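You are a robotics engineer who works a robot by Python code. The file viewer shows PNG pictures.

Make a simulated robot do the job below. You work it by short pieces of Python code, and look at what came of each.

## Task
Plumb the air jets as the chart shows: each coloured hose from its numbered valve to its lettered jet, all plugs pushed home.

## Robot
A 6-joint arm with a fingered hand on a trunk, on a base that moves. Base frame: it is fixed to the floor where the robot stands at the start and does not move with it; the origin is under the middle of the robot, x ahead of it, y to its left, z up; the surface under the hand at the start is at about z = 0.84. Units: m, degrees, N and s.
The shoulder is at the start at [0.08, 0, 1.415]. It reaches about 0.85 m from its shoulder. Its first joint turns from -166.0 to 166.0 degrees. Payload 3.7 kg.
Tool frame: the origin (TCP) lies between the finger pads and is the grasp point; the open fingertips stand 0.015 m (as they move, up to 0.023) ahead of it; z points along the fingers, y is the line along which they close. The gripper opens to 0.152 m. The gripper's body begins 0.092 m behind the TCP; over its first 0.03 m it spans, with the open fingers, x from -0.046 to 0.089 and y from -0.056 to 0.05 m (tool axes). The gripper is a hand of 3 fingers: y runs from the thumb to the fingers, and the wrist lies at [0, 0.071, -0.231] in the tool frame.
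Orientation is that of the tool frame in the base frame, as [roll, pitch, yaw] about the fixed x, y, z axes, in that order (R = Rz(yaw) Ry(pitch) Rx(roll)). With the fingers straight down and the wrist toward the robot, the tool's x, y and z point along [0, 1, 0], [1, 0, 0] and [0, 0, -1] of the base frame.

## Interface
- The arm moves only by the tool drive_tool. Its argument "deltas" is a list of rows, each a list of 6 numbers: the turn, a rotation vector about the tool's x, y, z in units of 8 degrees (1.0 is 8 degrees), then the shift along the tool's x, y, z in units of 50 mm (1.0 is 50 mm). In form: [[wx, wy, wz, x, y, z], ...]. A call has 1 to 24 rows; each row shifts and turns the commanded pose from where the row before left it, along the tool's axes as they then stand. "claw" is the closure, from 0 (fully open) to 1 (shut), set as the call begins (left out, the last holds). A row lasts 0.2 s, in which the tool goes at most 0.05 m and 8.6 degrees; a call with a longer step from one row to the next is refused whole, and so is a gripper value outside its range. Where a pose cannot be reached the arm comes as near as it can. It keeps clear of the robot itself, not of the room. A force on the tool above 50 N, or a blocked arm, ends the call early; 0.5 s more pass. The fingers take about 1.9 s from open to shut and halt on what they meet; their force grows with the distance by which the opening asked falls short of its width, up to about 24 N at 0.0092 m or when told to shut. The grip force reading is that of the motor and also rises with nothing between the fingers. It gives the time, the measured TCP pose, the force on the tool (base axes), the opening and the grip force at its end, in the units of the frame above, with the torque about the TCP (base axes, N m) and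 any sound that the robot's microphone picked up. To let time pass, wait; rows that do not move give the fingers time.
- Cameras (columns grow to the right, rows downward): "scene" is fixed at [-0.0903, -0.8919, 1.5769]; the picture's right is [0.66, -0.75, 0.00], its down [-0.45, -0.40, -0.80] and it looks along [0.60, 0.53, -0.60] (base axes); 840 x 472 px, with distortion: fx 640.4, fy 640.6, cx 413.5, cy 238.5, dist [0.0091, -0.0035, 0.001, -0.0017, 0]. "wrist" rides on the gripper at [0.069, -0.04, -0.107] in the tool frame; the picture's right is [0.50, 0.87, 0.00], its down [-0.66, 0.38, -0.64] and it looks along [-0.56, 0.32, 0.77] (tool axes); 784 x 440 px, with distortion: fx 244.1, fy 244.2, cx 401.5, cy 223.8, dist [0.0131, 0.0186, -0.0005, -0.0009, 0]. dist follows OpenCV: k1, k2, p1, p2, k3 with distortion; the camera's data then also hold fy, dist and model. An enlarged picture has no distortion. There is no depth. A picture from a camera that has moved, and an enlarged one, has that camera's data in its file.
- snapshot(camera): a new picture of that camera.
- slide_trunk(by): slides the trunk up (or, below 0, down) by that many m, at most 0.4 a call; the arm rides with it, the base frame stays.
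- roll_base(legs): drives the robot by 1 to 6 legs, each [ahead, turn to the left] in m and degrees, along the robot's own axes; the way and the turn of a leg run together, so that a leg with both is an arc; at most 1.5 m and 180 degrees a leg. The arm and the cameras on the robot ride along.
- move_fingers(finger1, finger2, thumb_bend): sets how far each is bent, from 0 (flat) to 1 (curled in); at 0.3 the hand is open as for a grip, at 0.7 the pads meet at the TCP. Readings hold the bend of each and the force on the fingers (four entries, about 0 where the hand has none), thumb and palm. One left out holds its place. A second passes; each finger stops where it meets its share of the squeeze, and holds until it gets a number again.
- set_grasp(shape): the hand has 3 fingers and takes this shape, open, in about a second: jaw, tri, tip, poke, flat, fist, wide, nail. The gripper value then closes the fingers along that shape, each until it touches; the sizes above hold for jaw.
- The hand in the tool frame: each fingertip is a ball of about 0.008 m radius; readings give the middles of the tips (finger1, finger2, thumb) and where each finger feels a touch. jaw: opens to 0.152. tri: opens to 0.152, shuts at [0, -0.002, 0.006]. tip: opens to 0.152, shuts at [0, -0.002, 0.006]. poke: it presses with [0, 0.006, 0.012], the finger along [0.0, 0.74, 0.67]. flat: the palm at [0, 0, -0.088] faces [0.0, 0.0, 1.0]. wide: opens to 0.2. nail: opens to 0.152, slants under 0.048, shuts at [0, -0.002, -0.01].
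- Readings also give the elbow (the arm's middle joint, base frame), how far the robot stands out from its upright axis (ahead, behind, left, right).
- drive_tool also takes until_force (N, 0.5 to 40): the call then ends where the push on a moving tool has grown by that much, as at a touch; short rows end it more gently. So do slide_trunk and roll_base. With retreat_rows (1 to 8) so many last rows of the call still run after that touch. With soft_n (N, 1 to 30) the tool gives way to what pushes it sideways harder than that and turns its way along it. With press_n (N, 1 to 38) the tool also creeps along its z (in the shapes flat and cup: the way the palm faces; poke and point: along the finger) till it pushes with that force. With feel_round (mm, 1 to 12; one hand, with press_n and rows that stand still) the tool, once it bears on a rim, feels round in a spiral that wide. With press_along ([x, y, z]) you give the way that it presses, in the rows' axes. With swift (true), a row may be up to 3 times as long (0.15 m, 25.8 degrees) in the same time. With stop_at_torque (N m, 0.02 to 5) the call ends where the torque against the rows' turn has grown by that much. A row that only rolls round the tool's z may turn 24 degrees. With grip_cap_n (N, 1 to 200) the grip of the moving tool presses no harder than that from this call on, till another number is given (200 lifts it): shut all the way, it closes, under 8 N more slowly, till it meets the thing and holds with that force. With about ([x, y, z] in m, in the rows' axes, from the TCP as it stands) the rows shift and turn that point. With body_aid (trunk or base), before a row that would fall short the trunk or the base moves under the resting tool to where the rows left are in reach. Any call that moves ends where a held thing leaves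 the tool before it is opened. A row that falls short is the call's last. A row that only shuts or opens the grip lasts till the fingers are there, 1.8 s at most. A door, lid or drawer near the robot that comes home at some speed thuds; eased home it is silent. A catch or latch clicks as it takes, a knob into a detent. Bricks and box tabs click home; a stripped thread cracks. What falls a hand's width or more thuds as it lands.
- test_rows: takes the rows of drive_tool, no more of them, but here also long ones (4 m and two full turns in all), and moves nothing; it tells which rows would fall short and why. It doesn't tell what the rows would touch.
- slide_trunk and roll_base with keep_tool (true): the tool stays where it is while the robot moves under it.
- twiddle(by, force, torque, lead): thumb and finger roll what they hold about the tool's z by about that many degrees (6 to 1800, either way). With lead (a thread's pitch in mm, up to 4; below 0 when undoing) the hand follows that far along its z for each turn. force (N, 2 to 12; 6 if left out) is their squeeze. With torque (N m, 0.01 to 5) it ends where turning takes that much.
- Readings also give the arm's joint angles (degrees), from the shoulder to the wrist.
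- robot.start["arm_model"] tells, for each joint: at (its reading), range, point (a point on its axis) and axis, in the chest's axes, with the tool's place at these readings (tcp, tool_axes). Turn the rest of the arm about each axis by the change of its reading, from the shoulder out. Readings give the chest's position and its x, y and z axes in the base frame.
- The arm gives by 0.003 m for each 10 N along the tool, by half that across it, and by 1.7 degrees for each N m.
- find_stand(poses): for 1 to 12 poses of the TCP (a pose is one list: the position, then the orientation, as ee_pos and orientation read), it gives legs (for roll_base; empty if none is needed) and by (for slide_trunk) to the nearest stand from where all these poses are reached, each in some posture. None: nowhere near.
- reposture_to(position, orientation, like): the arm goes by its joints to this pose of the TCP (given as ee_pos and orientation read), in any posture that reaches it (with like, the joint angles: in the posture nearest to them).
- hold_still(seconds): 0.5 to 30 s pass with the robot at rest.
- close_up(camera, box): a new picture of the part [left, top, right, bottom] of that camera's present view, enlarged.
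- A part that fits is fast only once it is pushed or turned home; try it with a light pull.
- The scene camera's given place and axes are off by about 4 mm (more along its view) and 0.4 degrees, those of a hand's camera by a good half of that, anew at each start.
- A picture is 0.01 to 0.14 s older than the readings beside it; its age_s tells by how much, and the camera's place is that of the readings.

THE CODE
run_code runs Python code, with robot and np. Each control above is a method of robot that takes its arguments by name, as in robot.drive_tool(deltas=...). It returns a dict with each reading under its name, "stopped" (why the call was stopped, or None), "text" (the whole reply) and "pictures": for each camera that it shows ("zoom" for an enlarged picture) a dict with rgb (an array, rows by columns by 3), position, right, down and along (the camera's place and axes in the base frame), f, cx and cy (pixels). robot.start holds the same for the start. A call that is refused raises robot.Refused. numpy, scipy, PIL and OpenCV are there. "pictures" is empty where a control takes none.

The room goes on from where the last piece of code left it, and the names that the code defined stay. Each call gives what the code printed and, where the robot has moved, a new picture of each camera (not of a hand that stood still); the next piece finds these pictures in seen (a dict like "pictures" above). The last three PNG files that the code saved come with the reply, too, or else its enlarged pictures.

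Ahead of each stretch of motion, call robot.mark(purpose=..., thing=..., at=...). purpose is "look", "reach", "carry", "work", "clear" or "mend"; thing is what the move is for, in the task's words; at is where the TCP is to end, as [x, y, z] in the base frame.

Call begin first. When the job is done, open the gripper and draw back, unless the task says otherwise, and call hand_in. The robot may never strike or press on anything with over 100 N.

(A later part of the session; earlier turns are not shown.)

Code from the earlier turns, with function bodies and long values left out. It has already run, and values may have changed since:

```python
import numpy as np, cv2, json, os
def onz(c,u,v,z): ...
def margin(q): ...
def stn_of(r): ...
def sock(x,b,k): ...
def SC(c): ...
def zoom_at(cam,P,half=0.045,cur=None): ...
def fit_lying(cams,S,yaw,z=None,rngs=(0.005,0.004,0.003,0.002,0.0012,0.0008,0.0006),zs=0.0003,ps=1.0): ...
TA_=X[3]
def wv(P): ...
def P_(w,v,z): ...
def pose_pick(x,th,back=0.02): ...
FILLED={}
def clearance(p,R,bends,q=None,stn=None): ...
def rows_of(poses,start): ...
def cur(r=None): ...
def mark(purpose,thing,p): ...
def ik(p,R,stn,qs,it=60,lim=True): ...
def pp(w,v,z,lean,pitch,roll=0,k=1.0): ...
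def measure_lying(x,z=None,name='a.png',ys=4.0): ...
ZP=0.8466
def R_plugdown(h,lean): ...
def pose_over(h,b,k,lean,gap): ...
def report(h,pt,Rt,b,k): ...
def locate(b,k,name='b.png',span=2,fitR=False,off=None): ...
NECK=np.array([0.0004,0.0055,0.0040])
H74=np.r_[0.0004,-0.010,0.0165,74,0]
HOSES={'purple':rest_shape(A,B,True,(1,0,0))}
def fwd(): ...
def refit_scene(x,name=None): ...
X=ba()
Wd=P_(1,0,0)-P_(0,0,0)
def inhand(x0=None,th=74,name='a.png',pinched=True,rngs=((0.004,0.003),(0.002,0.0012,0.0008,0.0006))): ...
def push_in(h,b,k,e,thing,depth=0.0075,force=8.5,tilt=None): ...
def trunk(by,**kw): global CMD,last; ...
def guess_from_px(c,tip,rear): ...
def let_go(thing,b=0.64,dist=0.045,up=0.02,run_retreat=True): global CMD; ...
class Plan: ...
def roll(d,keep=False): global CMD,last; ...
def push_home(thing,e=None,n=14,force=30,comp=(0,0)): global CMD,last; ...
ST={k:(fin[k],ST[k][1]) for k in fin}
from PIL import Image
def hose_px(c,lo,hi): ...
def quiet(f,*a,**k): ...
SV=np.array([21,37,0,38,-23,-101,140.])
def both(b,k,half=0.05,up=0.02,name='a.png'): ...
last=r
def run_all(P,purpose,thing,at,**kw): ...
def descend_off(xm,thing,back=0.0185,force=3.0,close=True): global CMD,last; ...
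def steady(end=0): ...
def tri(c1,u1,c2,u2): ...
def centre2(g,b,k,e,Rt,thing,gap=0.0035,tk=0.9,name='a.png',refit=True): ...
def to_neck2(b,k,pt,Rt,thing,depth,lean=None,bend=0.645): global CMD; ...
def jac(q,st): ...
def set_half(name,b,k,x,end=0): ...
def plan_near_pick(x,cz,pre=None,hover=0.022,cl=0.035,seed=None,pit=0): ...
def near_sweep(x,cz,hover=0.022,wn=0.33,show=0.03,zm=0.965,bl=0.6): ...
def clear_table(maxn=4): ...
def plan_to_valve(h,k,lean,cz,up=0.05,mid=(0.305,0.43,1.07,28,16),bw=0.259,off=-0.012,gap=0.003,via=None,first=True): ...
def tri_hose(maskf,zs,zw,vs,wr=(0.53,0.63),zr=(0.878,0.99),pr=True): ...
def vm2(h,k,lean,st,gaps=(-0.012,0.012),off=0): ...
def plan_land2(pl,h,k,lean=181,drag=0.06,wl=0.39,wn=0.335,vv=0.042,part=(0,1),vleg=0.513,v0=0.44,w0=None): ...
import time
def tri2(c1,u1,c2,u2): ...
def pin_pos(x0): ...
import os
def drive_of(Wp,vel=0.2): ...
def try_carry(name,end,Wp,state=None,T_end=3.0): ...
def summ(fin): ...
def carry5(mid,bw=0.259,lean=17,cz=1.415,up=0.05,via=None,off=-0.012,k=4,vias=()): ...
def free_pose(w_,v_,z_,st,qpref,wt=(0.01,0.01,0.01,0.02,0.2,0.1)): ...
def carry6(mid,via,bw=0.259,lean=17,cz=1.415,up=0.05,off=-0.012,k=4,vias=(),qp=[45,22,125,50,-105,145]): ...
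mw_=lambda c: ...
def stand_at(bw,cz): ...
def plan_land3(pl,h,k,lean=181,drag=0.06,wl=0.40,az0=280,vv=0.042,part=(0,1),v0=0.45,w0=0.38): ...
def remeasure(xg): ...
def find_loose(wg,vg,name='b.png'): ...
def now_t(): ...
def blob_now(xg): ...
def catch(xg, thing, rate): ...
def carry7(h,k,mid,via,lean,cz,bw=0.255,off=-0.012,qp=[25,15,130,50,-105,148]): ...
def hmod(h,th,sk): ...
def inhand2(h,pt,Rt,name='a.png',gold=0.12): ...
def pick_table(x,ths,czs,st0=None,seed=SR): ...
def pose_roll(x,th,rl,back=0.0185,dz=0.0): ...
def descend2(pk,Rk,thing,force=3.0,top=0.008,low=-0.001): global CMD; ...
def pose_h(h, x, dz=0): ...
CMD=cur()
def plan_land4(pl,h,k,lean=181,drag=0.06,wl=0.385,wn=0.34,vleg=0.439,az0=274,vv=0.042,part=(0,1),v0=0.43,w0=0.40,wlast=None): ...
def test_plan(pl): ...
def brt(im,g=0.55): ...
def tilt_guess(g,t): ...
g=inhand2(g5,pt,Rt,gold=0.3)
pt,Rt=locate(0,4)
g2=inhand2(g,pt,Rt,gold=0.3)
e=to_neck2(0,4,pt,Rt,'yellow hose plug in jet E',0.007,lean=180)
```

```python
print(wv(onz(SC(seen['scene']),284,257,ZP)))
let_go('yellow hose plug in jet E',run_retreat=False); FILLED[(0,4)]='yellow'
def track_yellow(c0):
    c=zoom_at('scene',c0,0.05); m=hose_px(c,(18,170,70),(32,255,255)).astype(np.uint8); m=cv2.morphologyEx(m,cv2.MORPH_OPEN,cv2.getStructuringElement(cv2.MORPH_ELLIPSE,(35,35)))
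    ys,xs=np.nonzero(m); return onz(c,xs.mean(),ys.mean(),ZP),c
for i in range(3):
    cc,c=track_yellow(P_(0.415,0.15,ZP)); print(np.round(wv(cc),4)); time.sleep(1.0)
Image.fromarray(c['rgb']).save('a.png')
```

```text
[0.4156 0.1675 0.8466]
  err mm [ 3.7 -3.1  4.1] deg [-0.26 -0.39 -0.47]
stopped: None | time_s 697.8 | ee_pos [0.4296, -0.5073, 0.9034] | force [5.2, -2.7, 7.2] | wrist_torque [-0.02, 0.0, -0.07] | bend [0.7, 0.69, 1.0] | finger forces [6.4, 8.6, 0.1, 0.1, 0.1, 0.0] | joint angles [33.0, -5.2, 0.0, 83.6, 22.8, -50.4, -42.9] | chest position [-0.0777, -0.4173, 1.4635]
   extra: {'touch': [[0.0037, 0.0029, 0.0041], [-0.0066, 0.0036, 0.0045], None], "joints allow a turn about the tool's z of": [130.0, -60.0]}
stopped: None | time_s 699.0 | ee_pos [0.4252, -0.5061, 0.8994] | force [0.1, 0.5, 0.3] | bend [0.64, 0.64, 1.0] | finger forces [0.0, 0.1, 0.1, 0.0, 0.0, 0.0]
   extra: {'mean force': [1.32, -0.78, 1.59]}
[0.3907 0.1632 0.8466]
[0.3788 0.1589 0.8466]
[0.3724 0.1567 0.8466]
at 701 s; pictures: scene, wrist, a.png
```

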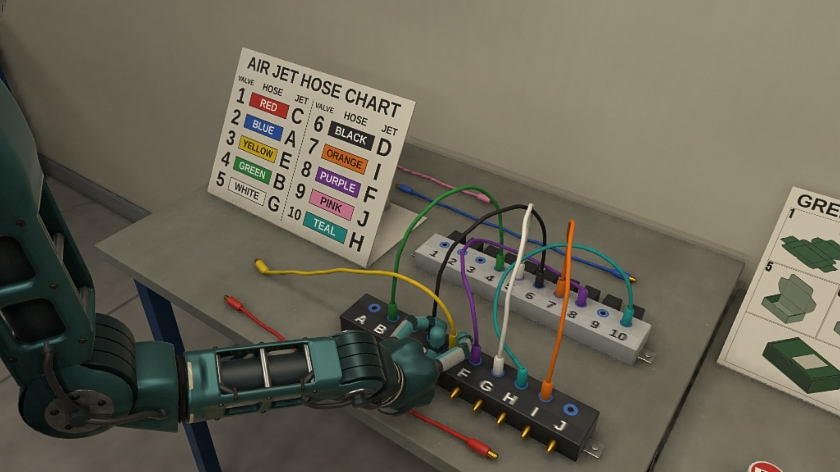

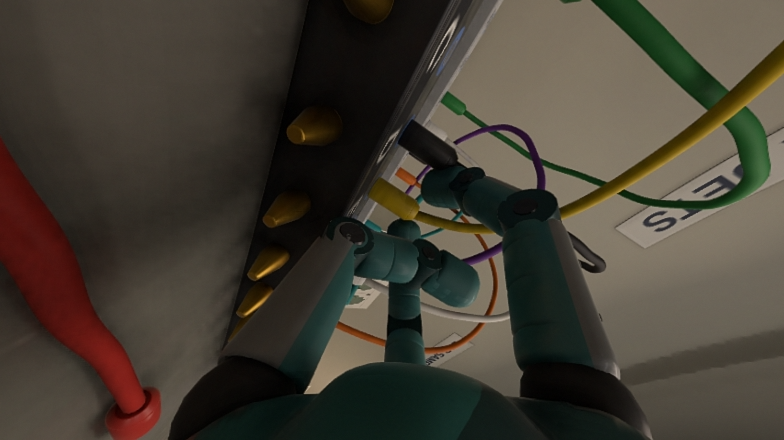

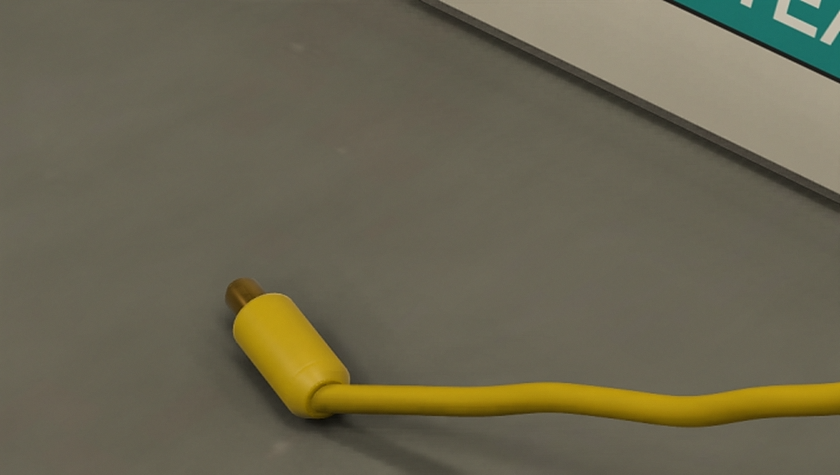

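```python
xL=guess_from_px(c,(237,287),(322,398)); xL,info,im=fit_lying([c],xL[:3],xL[3]); print(wv(xL[:3]),np.degrees(xL[3]-TA_)); cc0=cc.copy()
time.sleep(2.0)
cc,c=track_yellow(P_(0.37,0.155,ZP)); print(np.round(wv(cc),4)); xL[:3]+=cc-cc0
xL=refit_scene(xL,name='b.png'); set_half('yellow',0,4,xL); best=None
for bl,wn in ((0.55,0.33),(0.75,0.335)):
    pl=near_sweep(xL,1.42,bl=bl,wn=wn)
    t=robot.test_rows(deltas=rows_of(pl.steps[0][1],CMD))['text']; print(t[:80])
    if pl.ok and t.startswith('every'): best=pl; break
pl.show(H74,2)
```

```text
[0.3768 0.1441 0.8466] 70.57241596941033
[0.3676 0.1548 0.8466]
scene: [0.3719 0.1424 0.8466] yaw 70.5 [84] 0.064
rows 19 ikerr 0.0000 margin 18 (10, [-13, 1, 112, 22, -97, 79]) max dq 17 end [-20, 15, 78, 47, -61, 117] {'jets': (0.0295, 'f3.1', 0), 'nozzles': (0.0227, 'f3.0', 0), 'plugF': (0.0145, 'f2.tip', 0), 'plugD': (0.0066, 'f1.tip', 0), 'plugE': (0.0051, 'f2.tip', 0), 'h_purple': (0.0143, 'f2.tip', 0), 'h_black': (0.0069, 'f1.tip', 0), 'h_yellow': (0.0074, 'f2.tip', 0)}
ride {'table': (0.023, 'f2.tip'), 'h_yellow': (0.017, 'f2.tip')} 
ok True elbow 0.081
every row is in reach
fingertips at the last pose, as now bent (base frame): [[0
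0.0 [0.384 0.547 0.885] [-0.  0. -1.] 180 [ 33  -5  83  23 -51 -44]
0.4 [0.353 0.535 0.906] [-0.05 -0.05 -1.  ] 176 [ 32 -12  96  18 -58 -32]
0.8 [0.336 0.493 0.923] [-0.13 -0.21 -0.97] 167 [ 17 -16 109   9 -70   1]
1.2 [0.331 0.444 0.934] [-0.19 -0.38 -0.9 ] 160 [  2 -14 115   6 -83  30]
1.6 [0.331 0.393 0.942] [-0.21 -0.56 -0.8 ] 156 [ -7  -8 116  10 -93  53]
2.0 [0.335 0.344 0.948] [-0.18 -0.73 -0.66] 155 [-12  -2 114  18 -97  71]
2.4 [0.341 0.298 0.951] [-0.12 -0.86 -0.49] 159 [-13   4 109  26 -96  86]
2.8 [0.348 0.251 0.948] [-0.01 -0.95 -0.31] 176 [-14   8 103  35 -89  99]
3.2 [0.357 0.203 0.939] [ 0.12 -0.98 -0.12] 215 [-15  10  95  42 -79 107]
3.6 [0.369 0.155 0.919] [ 0.28 -0.96 -0.01] 244 [-18  14  83  47 -65 115]
4.3 [0.373 0.14  0.909] [ 0.33 -0.94 -0.  ] 250 [-20  15  78  47 -61 117]
4.6 [0.373 0.14  0.898] [ 0.33 -0.94 -0.  ] 250 [-20  15  78  47 -61 117]
5.0 [0.373 0.14  0.877] [ 0.33 -0.94 -0.  ] 250 [-20  15  78  47 -61 117]
5.3 [0.373 0.14  0.866] [ 0.33 -0.94 -0.  ] 250 [-20  15  78  47 -61 117]
at 703 s; pictures: scene, wrist, b.png
```

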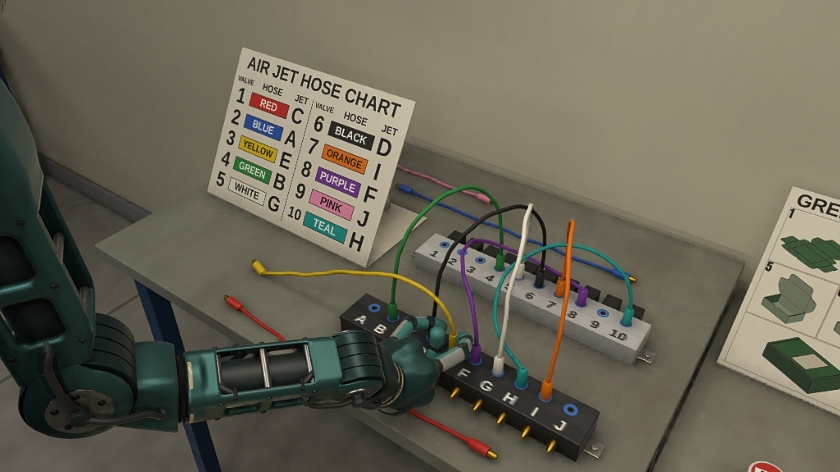

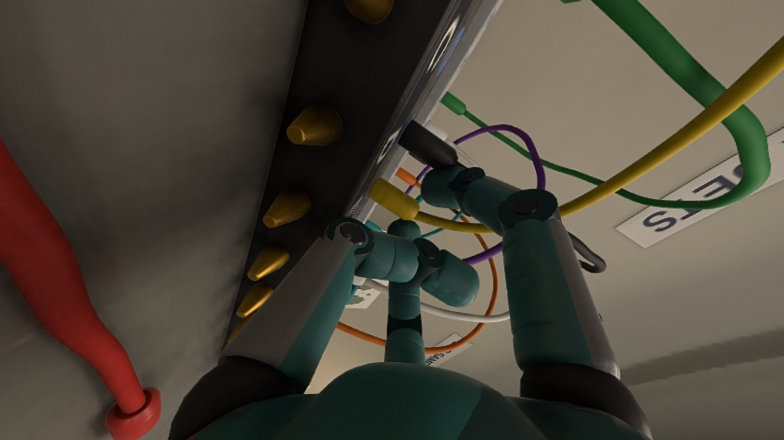

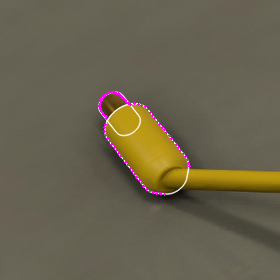

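```python
pk_,Rk_=pose_pick(xL,74,0.0185)
run_all(pl.steps[0][1],'reach','loose plug of the yellow hose',pk_)
trunk(1.42-stn_of(last)[3]); stn=stn_of(last)
xm=measure_lying(xL)
```

```text
err mm [ 2.4 -1.1  0.9] deg [-0.29  0.07 -0.09]
stopped: None | time_s 707.2 | ee_pos [0.3842, -0.1157, 0.9234] | force [-0.3, 0.1, -0.7] | wrist_torque [-0.02, 0.02, 0.02] | bend [0.64, 0.64, 1.0] | finger forces [0.0, 0.0, 0.1, 0.0, 0.1, 0.0] | joint angles [-19.6, 15.5, 0.0, 78.1, 47.2, -61.0, 117.6] | chest position [-0.0782, -0.4173, 1.4637]
   extra: {"joints allow a turn about the tool's z of": [30.0, -310.0]}
stopped: None | time_s 708.3 | ee_pos [0.3818, -0.1159, 0.8805] | force [0.3, 0.0, 0.2] | joint angles [-19.7, 15.4, 0.0, 78.3, 47.2, -61.0, 117.6] | chest position [-0.0781, -0.4159, 1.4195]
plug [0.3707 0.1429 0.8477] yaw 70.3 shift mm [-1.1 -0.7  1.1] [96] 0.058
at 708 s; pictures: scene, wrist, a.png
```

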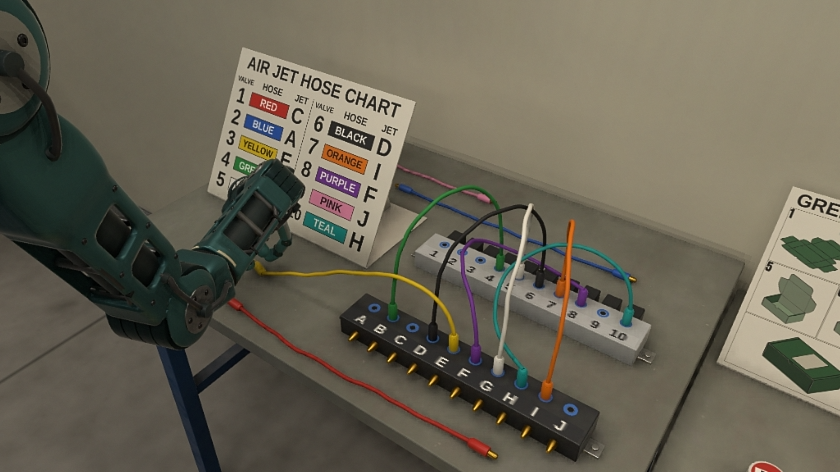

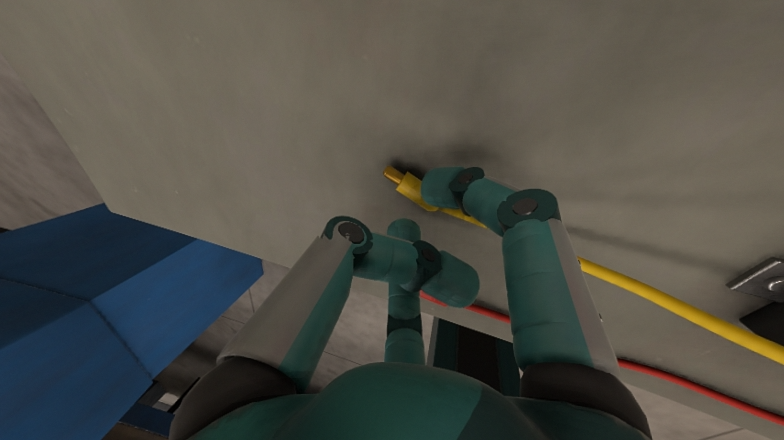

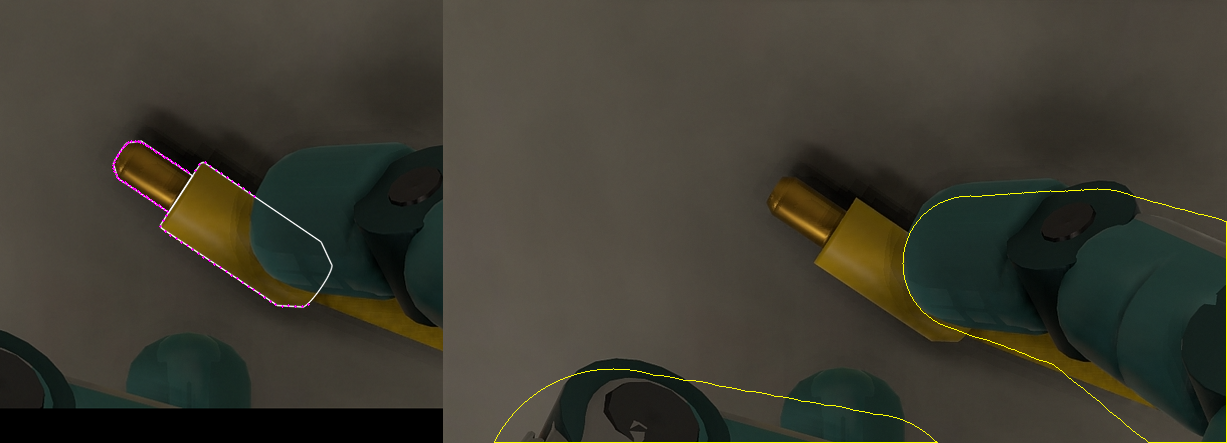

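```python
descend_off(xm,'loose plug of the yellow hose')
h=inhand(H74)
```

```text
delta mm [ -1.3   1.1 -22.1]
  err mm [1.4 1.1 4.5] deg [0. 0. 0.]
stopped: stopped in row 11: the held thing left the tool; the commanded pose is now the measured one | time_s 711.8 | ee_pos [0.382, -0.116, 0.861] | force [0.3, 0.2, 0.1] | wrist_torque [0.0, -0.01, -0.03] | bend [0.64, 0.64, 0.99] | finger forces [0.1, 0.1, 0.1, 0.0, 0.0, 0.0] | joint angles [-19.7, 15.7, 0.0, 73.6, 49.2, -58.0, 113.7] | chest position [-0.0779, -0.416, 1.4195]
   extra: {"joints allow a turn about the tool's z of": [40.0, -310.0], 'a touch in row 10; it went on from row 11': '', 'stopped in row 11': 'the held thing left the tool; the commanded pose is now the measured one'}
  above pick height mm 2.2 lateral [1.9 0.4]
stopped: None | time_s 712.9 | ee_pos [0.3819, -0.116, 0.8609] | force [0.1, -0.5, 0.2] | bend [0.69, 0.69, 1.0] | finger forces [9.8, 10.4, 0.0, 0.0, 0.0, 0.0] | fingertips [[0.011, 0.006, 0.0034], [-0.011, 0.0064, 0.0043], [-0.0002, 0.0289, -0.0421]]
   extra: {'mean force': [0.14, -0.35, -0.24], 'touch': [[0.006, 0.0084, 0.0102], [-0.0059, 0.0078, 0.0103], None]}
in hand: shoulder [ 0.0005 -0.0074  0.0144] theta 74.1 skew -0.4 pinch back 0.0181 x 0.0006 out 0.0036 [90] med 0.071 tipmid 0.0000
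at 713 s; pictures: scene, wrist, a.png
```

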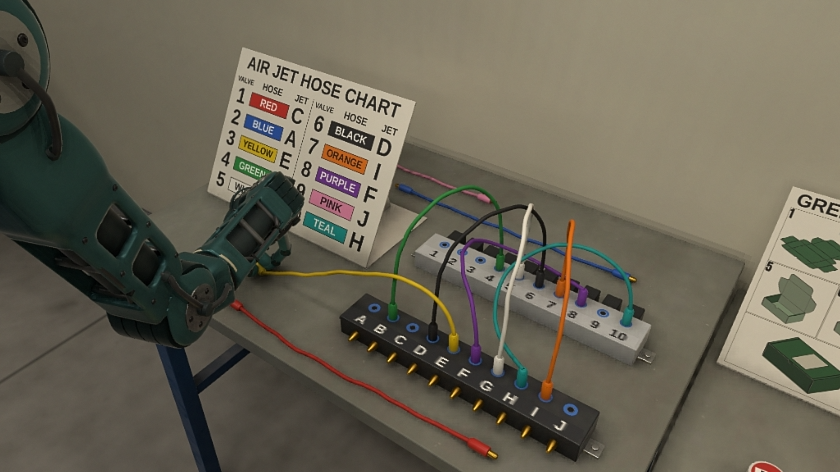

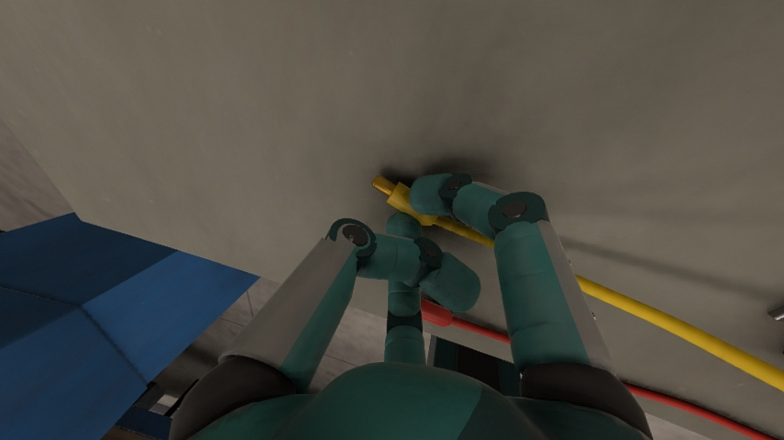

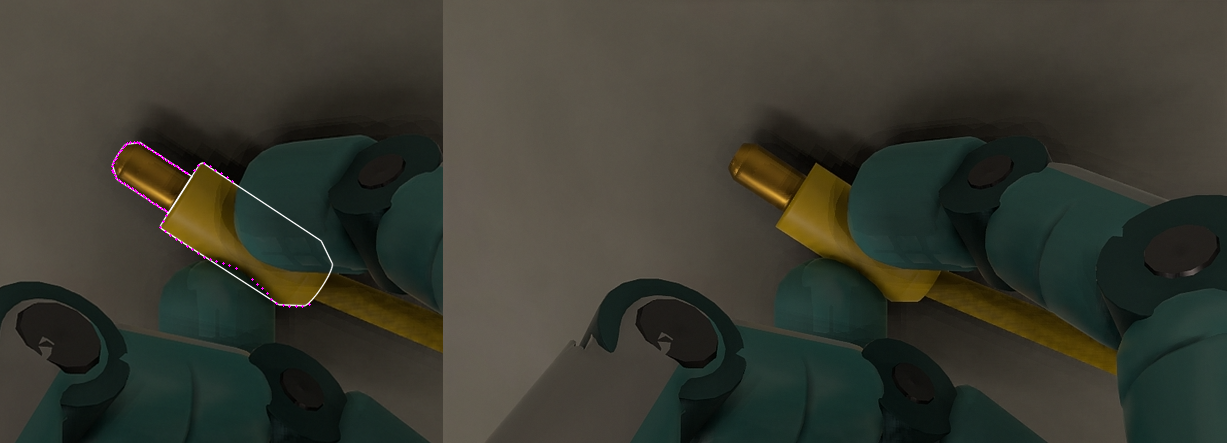

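```python
set_half('yellow',0,4,xm); HOSES.pop('yellow')
hh=hmod(h,72,0)
for l in (15,20,25):
    pq=pose_over(hh,1,2,l,-0.0075); print(l,{k:(round(float(v[0]),4),v[1]) for k,v in clearance(pq[0],pq[1],[.69,.69,1]).items() if v[0]<0.012},[(cz,vm2(hh,2,l,stand_at(0.25,cz),gaps=(-0.0105,0.008))) for cz in (1.41,1.42,1.43)])
def carry8(h,k,mid,via,lean,cz,bw=0.252,off=0.0,qp=[25,15,130,50,-105,148],lift=1.465):
    pl=Plan([.69,.69,1]); pl.trunk(lift); p,R,q=free_pose(*mid,pl.st,qp); up=pl.st[3]-cz
    pl.arm(via+[(p,R,1.0)],v=0.045,w=8).roll(bw)
    ph,Rh=pose_over(h,1,k,lean,0.008+up); ph=ph+Wd*off
    pl.way((ph,Rh),SV,zmin=0.93,cl=0.02,mgn=5).trunk(cz); return pl
PLS={}; t0=time.time()
for mid in ((0.295,0.48,1.15),(0.29,0.52,1.15),(0.285,0.56,1.16)):
    via=[pp(0.355,0.22,1.01,65,-2),pp(0.32,0.36,1.13,45,0)]
    pl,_=quiet(carry8,hh,2,mid,via,20,1.425,qp=[35,15,130,50,-105,147]); fin,txt=quiet(pl.sim,dict(ST),'yellow',1,h,png='s%d.png'%len(PLS)); PLS[mid]=(pl,fin)
    print(mid,pl.ok,'mg %.0f'%min(margin(f_[3]) for f_ in pl.fr),summ(fin),round(time.time()-t0))
ims=[np.array(Image.open('s%d.png'%i).convert('RGB'))[200:1020,400:860] for i in range(len(PLS))]; Image.fromarray(np.hstack(ims)).save('a.png')
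for i in range(len(PLS)): os.remove('s%d.png'%i)
```

```text
15 {'coils': (0.0017, 'f3.0')} [(1.41, [(9, 40), (6, 48)]), (1.42, [(8, 33), (9, 44)]), (1.43, [(7, 24), (8, 39)])]
20 {'coils': (0.0005, 'f3.0')} [(1.41, [(11, 43), (5, 51)]), (1.42, [(11, 38), (8, 47)]), (1.43, [(10, 31), (11, 42)])]
25 {'coils': (-0.0007, 'f3.0')} [(1.41, [(10, 47), (4, 54)]), (1.42, [(13, 42), (7, 50)]), (1.43, [(13, 36), (10, 46)])]
(0.295, 0.48, 1.15) True mg 4 {'teal': '0.581/0.996', 'purple': '0.502/1.000', 'orange': '0.686/1.067', 'black': '0.582/1.066', 'white': '0.670/1.042', 'green': '0.502/1.067', 'yellow': '0.397/0.999'} 13
(0.29, 0.52, 1.15) True mg 5 {'teal': '0.578/0.991', 'purple': '0.502/0.999', 'orange': '0.692/1.065', 'black': '0.579/1.067', 'white': '0.675/1.038', 'green': '0.501/1.067', 'yellow': '0.629/1.020'} 25
(0.285, 0.56, 1.16) True mg 5 {'teal': '0.578/0.991', 'purple': '0.502/0.999', 'orange': '0.727/1.051', 'black': '0.578/1.067', 'white': '0.676/1.037', 'green': '0.501/1.067', 'yellow': '0.629/1.020'} 35
at 713 s; pictures: a.png
```

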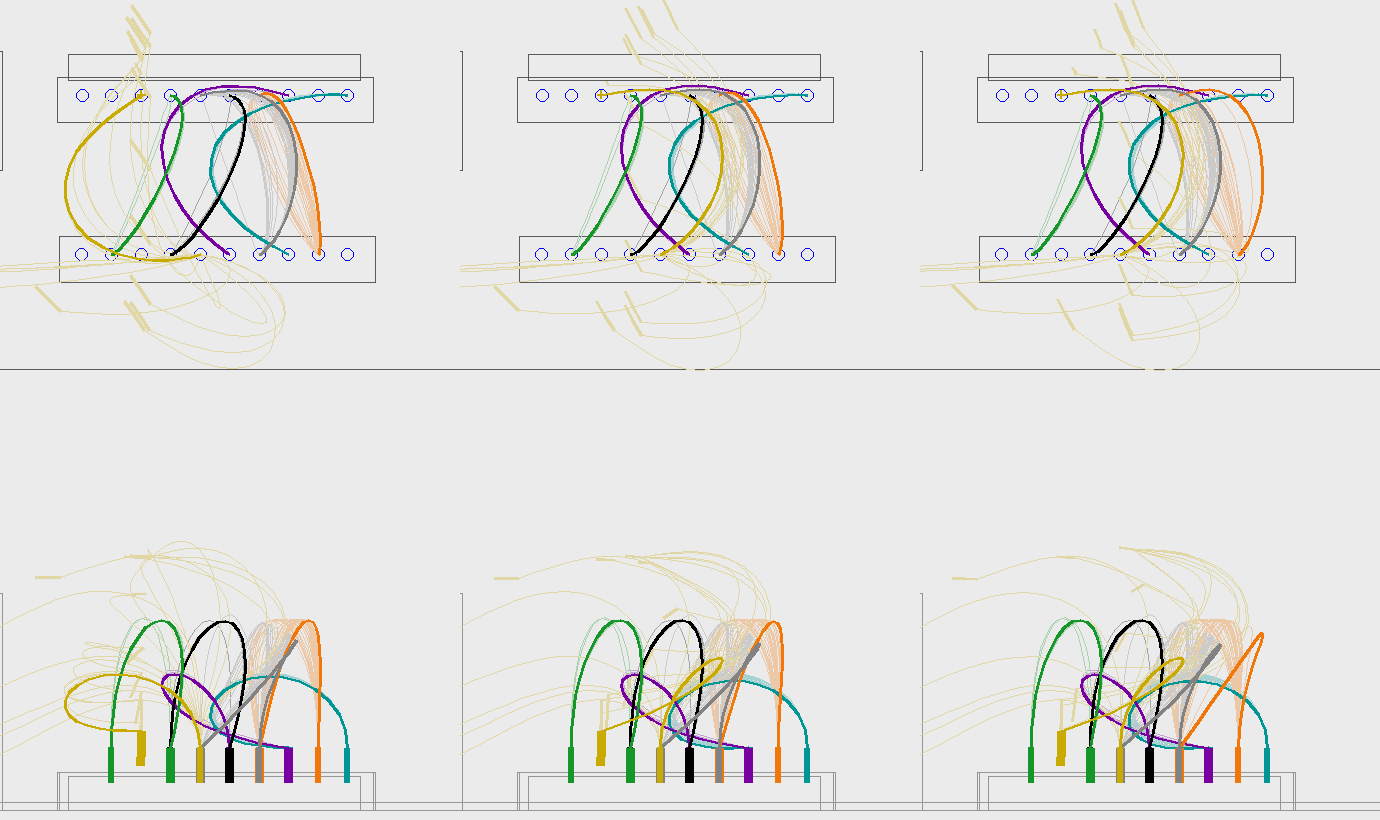

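```python
mark('carry','yellow hose plug to valve 3',sock(X,1,2)+[0,0,0.03])
trunk(1.465-stn_of(last)[3]); stn=stn_of(last)
via=[pp(0.355,0.22,1.01,65,-2),pp(0.32,0.36,1.13,45,0)]
pl=Plan([.69,.69,1]); p,R,q=free_pose(0.293,0.525,1.15,stn,[35,15,130,50,-105,147]); pl.arm(via+[(p,R,1.0)],v=0.045,w=8)
if pl.ok:
    run_all(pl.steps[0][1],'carry','yellow hose plug to valve 3',sock(X,1,2)+[0,0,0.03])
    w0_=wv(np.array([*stn_of(last)[:2],0]))[0]; roll((0.258-w0_)*0.985); stn=stn_of(last)
    print(last['bend'],last['finger forces']); h1=inhand(h)
```

```text
stopped: None | time_s 714.1 | ee_pos [0.3821, -0.1168, 0.9045] | force [-0.5, 0.0, -0.6] | joint angles [-19.7, 15.6, 0.0, 73.9, 49.0, -58.2, 114.0] | chest position [-0.0774, -0.418, 1.4642]
   extra: {'touch': [[0.0053, 0.0076, 0.0095], [-0.0054, 0.0078, 0.0103], None]}
rows 12 ikerr 0.0000 margin 6 (10, [34, 11, 141, 50, -105, 148]) max dq 10 end [38, 12, 141, 51, -105, 147] {}
  err mm [-0.2  1.8  0.9] deg [0.08 0.04 0.3 ]
stopped: None | time_s 716.9 | ee_pos [0.3501, -0.4859, 1.1594] | force [-0.2, 0.4, -0.3] | wrist_torque [0.0, 0.0, 0.02] | bend [0.7, 0.7, 1.0] | finger forces [8.9, 9.3, 0.1, 0.1, 0.0, 0.0] | joint angles [37.5, 11.8, 0.0, 140.9, 50.9, -105.2, 147.3] | chest position [-0.0776, -0.4184, 1.4642]
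   extra: {'touch': [[0.0048, 0.0067, 0.0077], [-0.0057, 0.0078, 0.0062], None], "joints allow a turn about the tool's z of": [30.0, -20.0]}
stopped: None | time_s 719.1 | ee_pos [0.7285, -0.4511, 1.1603] | force [0.0, 0.0, 0.3] | finger forces [9.1, 9.3, 0.1, 0.0, 0.0, 0.0] | robot x, y, heading [0.2967, -0.3824, 5.6] | chest position [0.302, -0.3801, 1.4642]
   extra: {'touch': [[0.0047, 0.0069, 0.0071], [-0.0052, 0.0079, 0.0069], None]}
  base w,v [0.2614 0.4091] heading 5.5
[0.7, 0.7, 1.0] [9.1, 9.3, 0.1, 0.0, 0.0, 0.0]
in hand: shoulder [ 0.0001 -0.0079  0.0152] theta 73.1 skew -1.4 pinch back 0.0189 x 0.0006 out 0.0039 [87] med 0.057 tipmid 0.0002
at 719 s; pictures: scene, wrist, a.png
```

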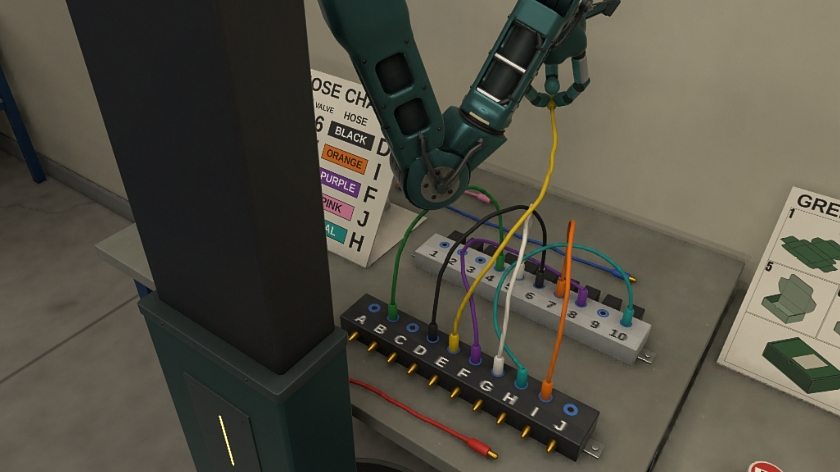

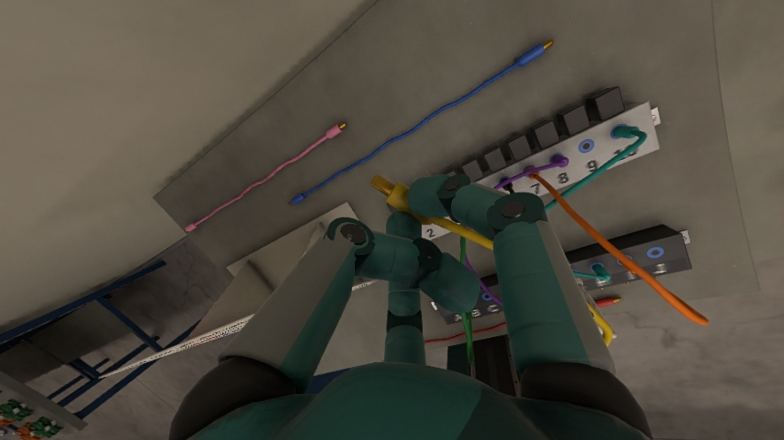

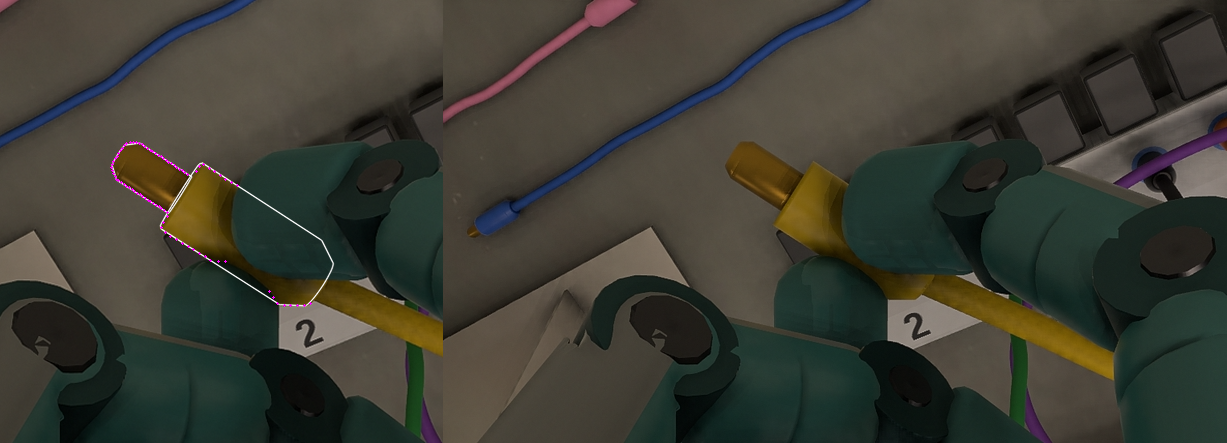

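```python
print(last['fingertips']); h=h1; hh=hmod(h,71,-1)
for l in (15,19,23):
    pq=pose_over(hh,1,2,l,-0.0075); print(l,{k:(round(float(v[0]),4),v[1]) for k,v in clearance(pq[0],pq[1],[.69,.69,1]).items() if v[0]<0.012},[(cz,vm2(hh,2,l,(stn[0],stn[1],stn[2],cz),gaps=(-0.0105,0.008))) for cz in (1.425,1.435,1.445)])
for cz in (1.425,1.435,1.445):
    Rn=R_plugdown(np.array([0,0,0,74,0.]),19); o=[]
    for zt in (0.042,0.028,0.016):
        q,e_=ik(sock(X,1,2)+[0,0,zt]-Rn@NECK,Rn,(stn[0],stn[1],stn[2],cz),SV,lim=False); o.append((round(margin(q)),round(q[3]),round(float(e_),3)))
    print(cz,o)
```

```text
[[0.0104, 0.0059, 0.0032], [-0.01, 0.0057, 0.0029], [0.0006, 0.0279, -0.043]]
15 {'coils': (0.0035, 'f3.0')} [(1.425, [(7, 42), (7, 51)]), (1.435, [(7, 37), (8, 46)]), (1.445, [(6, 29), (7, 42)])]
19 {'coils': (0.0027, 'f3.0')} [(1.425, [(10, 45), (7, 53)]), (1.435, [(9, 40), (10, 49)]), (1.445, [(8, 33), (10, 44)])]
23 {'coils': (0.0017, 'f3.0')} [(1.425, [(12, 47), (6, 55)]), (1.435, [(11, 43), (9, 51)]), (1.445, [(11, 37), (12, 47)])]
1.425 [(5, 50, 0.0), (10, 44, 0.0), (10, 37, 0.0)]
1.435 [(9, 46, 0.0), (10, 38, 0.0), (9, 30, 0.0)]
1.445 [(10, 41, 0.0), (9, 31, 0.0), (7, 14, 0.033)]
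at 719 s; pictures: none, as the robot has not moved
```

```python
cz3=1.434; up=stn[3]-cz3
pl=plan_to_valve(hh,2,20,cz3,up=up,off=0.001,gap=0.009,first=False); pl.show(h,3)
if pl.ok:
    run_all(pl.steps[0][1],'carry','yellow hose plug to valve 3',sock(X,1,2)+[0,0,0.03])
    trunk(cz3-stn_of(last)[3]); stn=stn_of(last)
    pt,Rt=locate(1,2); g=inhand2(h,pt,Rt); e=report(g,pt,Rt,1,2); print(last['fingertips'])
```

```text
rows 14 ikerr 0.0000 margin 5 (3, [27, 23, 114, 31, -110, 147]) max dq 9 end [-1, 27, 50, -11, -106, 161] {'h_green': (0.0161, 'upper', 0)}
ride {'coils': (0.018, 'f3.0'), 'plug4': (0.02, 'f1.tip'), 'h_green': (0.019, 'f1.tip')} 
elbow 0.223 True
0.0 [0.69  0.519 1.149] [ 0.88 -0.48  0.02] 187 [  38   12  141   51 -106  148]
0.6 [0.73  0.554 1.113] [ 0.87 -0.44 -0.22] 203 [  31   23  119   38 -110  147]
1.2 [0.702 0.528 1.027] [ 0.75 -0.35 -0.56] 19 [  19   20  107   16 -109  147]
1.8 [0.658 0.506 0.97 ] [ 0.51 -0.23 -0.83] 20 [   9   21   89    1 -109  150]
2.4 [0.617 0.486 0.945] [ 0.19 -0.1  -0.98] 19 [   2   26   63   -8 -108  157]
3.3 [0.583 0.476 0.93 ] [ 0.03 -0.02 -1.  ] 20 [  -1   27   50  -11 -106  161]
3.8 [0.583 0.476 0.91 ] [ 0.03 -0.02 -1.  ] 20 [  -1   27   50  -11 -106  161]
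4.6 [0.583 0.476 0.899] [ 0.03 -0.02 -1.  ] 20 [  -1   27   50  -11 -106  161]
  err mm [-3.3  1.4 -0.1] deg [ 0.04 -0.31  0.05]
stopped: None | time_s 723.0 | ee_pos [0.6358, -0.4069, 0.942] | force [-0.5, -0.1, 0.6] | wrist_torque [-0.02, -0.01, 0.0] | bend [0.7, 0.7, 1.0] | finger forces [9.4, 10.3, 0.0, 0.1, 0.0, 0.0] | joint angles [-1.5, 27.5, 0.0, 49.7, -10.8, -106.0, 161.3] | chest position [0.297, -0.3804, 1.4648]
   extra: {'touch': [[0.0057, 0.0067, 0.008], [-0.0047, 0.0062, 0.008], None], "joints allow a turn about the tool's z of": [10.0, -40.0]}
stopped: None | time_s 724.0 | ee_pos [0.6349, -0.4066, 0.913] | force [0.5, -0.1, -0.4] | joint angles [-1.4, 27.4, 0.0, 49.8, -10.7, -106.0, 161.2] | chest position [0.2969, -0.3811, 1.4345]
   extra: {'touch': [[0.006, 0.0078, 0.0067], [-0.0049, 0.0068, 0.0085], None]}
locate: n [0, 29, 40] med px 0.06 tool - reading mm (w,v,z) [-1.9 -0.9  0.1] deg [-0.11  0.05 -0.05] dR -0.00009
two views: shoulder [ 0.0012 -0.0088  0.0134] theta 75.5 skew 0.0 x 0.0012 [85, 62] med 0.144
pin tip - socket (w,v,z) mm [-0.8 -3.2  9.9] tilt (w,v) deg [ 4.9 -0.5]
[[0.0104, 0.0059, 0.0032], [-0.01, 0.0057, 0.0029], [0.0006, 0.0279, -0.043]]
at 724 s; pictures: scene, wrist, b.png, a.png
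```

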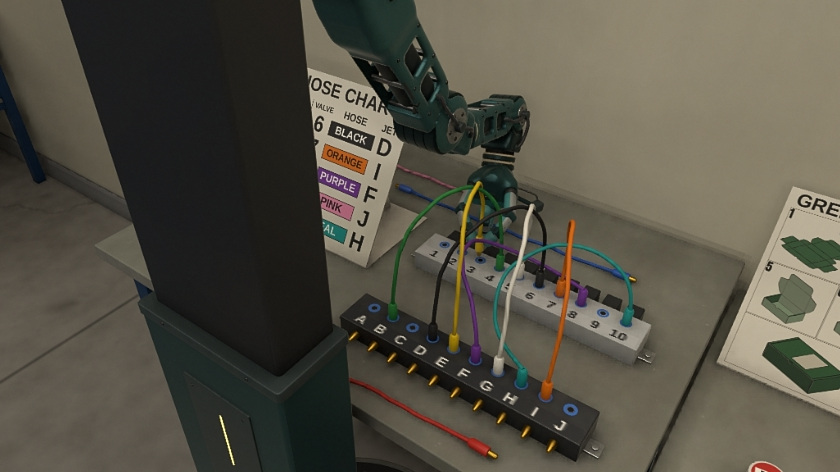

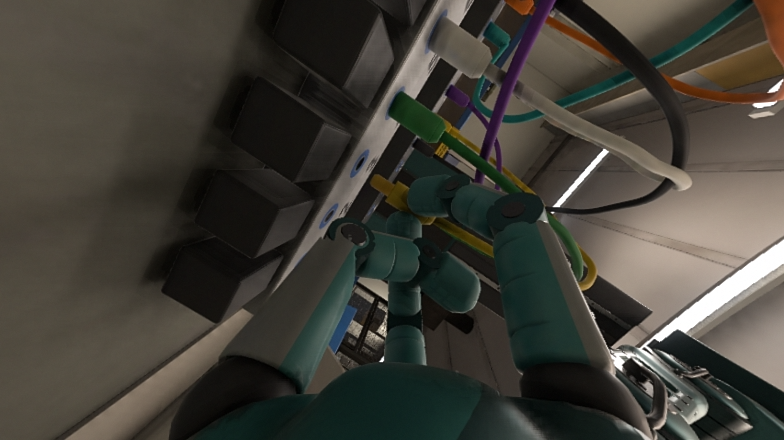

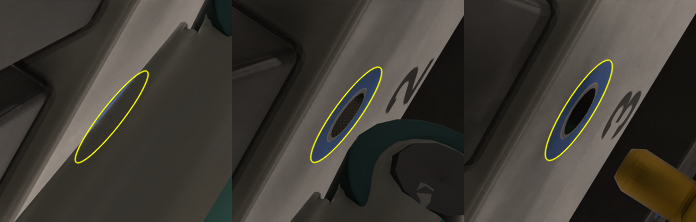

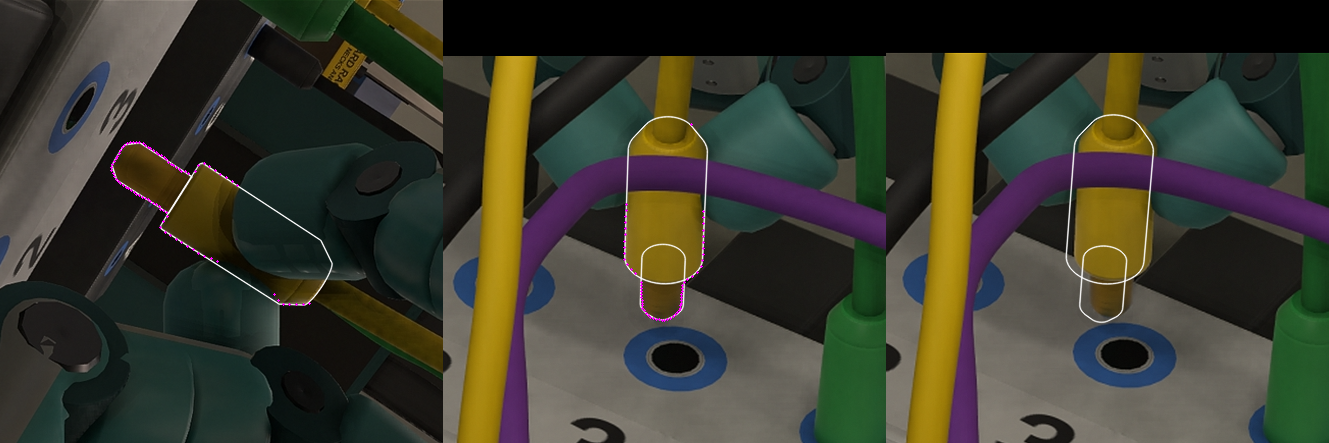

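```python
e,pt,Rt,g=centre2(g,1,2,e,Rt,'yellow hose plug into valve 3',tk=0,refit=False,gap=0.003)
g=inhand2(g,pt,Rt); e=report(g,pt,Rt,1,2)
if np.hypot(e[0],e[1])<0.0016 and e[2]>0.001:
    OFF=(pt-cur()[0],Rt@cur()[1].T)
    r=push_in(g,1,2,e,'yellow hose plug into valve 3',depth=0.0085,force=7)
    pt,Rt=cur()[0]+OFF[0],OFF[1]@cur()[1]; report(g,pt,Rt,1,2)
    zs,zw=both(1,2,name='c.png',half=0.035,up=0.012)
```

```text
err mm [ 1.2 -1.3 -2.1] deg [0. 0. 0.]
stopped: None | time_s 724.8 | ee_pos [0.6372, -0.411, 0.904] | force [0.0, -0.1, -0.8] | wrist_torque [-0.02, -0.01, -0.03] | bend [0.7, 0.7, 1.0] | finger forces [9.6, 10.4, 0.0, 0.0, 0.1, 0.0] | joint angles [-0.9, 28.4, 0.0, 46.3, -10.9, -103.5, 161.3] | chest position [0.2972, -0.3811, 1.4345]
   extra: {'touch': [[0.006, 0.0069, 0.0074], [-0.005, 0.0068, 0.0084], None], "joints allow a turn about the tool's z of": [10.0, -30.0]}
locate: n [0, 11, 40] med px 0.08 tool - reading mm (w,v,z) [-2.7 -1.9  1.7] deg [-0.04  0.03  0.05] dR -0.00007
pin tip - socket (w,v,z) mm [0.2 0.4 2.6] tilt (w,v) deg [ 4.9 -0.6]
two views: shoulder [ 0.0011 -0.0085  0.0137] theta 74.4 skew -0.5 x 0.0012 [83, 61] med 0.138
pin tip - socket (w,v,z) mm [-0.4  0.4  2.7] tilt (w,v) deg [ 3.7 -0.7]
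  err mm [ 2.  -0.8  0.9] deg [0. 0. 0.]
stopped: None | time_s 726.7 | ee_pos [0.6384, -0.41, 0.8957] | force [0.7, 1.1, 7.1] | wrist_torque [-0.02, 0.08, 0.03] | bend [0.7, 0.7, 1.0] | finger forces [9.1, 8.9, 0.1, 0.1, 0.0, 0.0] | joint angles [-1.0, 30.5, 0.0, 40.0, -10.7, -99.5, 162.1] | chest position [0.297, -0.3809, 1.4345]
   extra: {'touch': [[0.0068, 0.0072, 0.0085], [-0.0049, 0.0073, 0.0076], None], "joints allow a turn about the tool's z of": [10.0, -30.0]}
  went down mm 8.3 => depth about 5.6
pin tip - socket (w,v,z) mm [ 0.9 -0.5 -5.6] tilt (w,v) deg [ 3.7 -0.7]
at 727 s; pictures: scene, wrist, b.png, a.png, c.png
```

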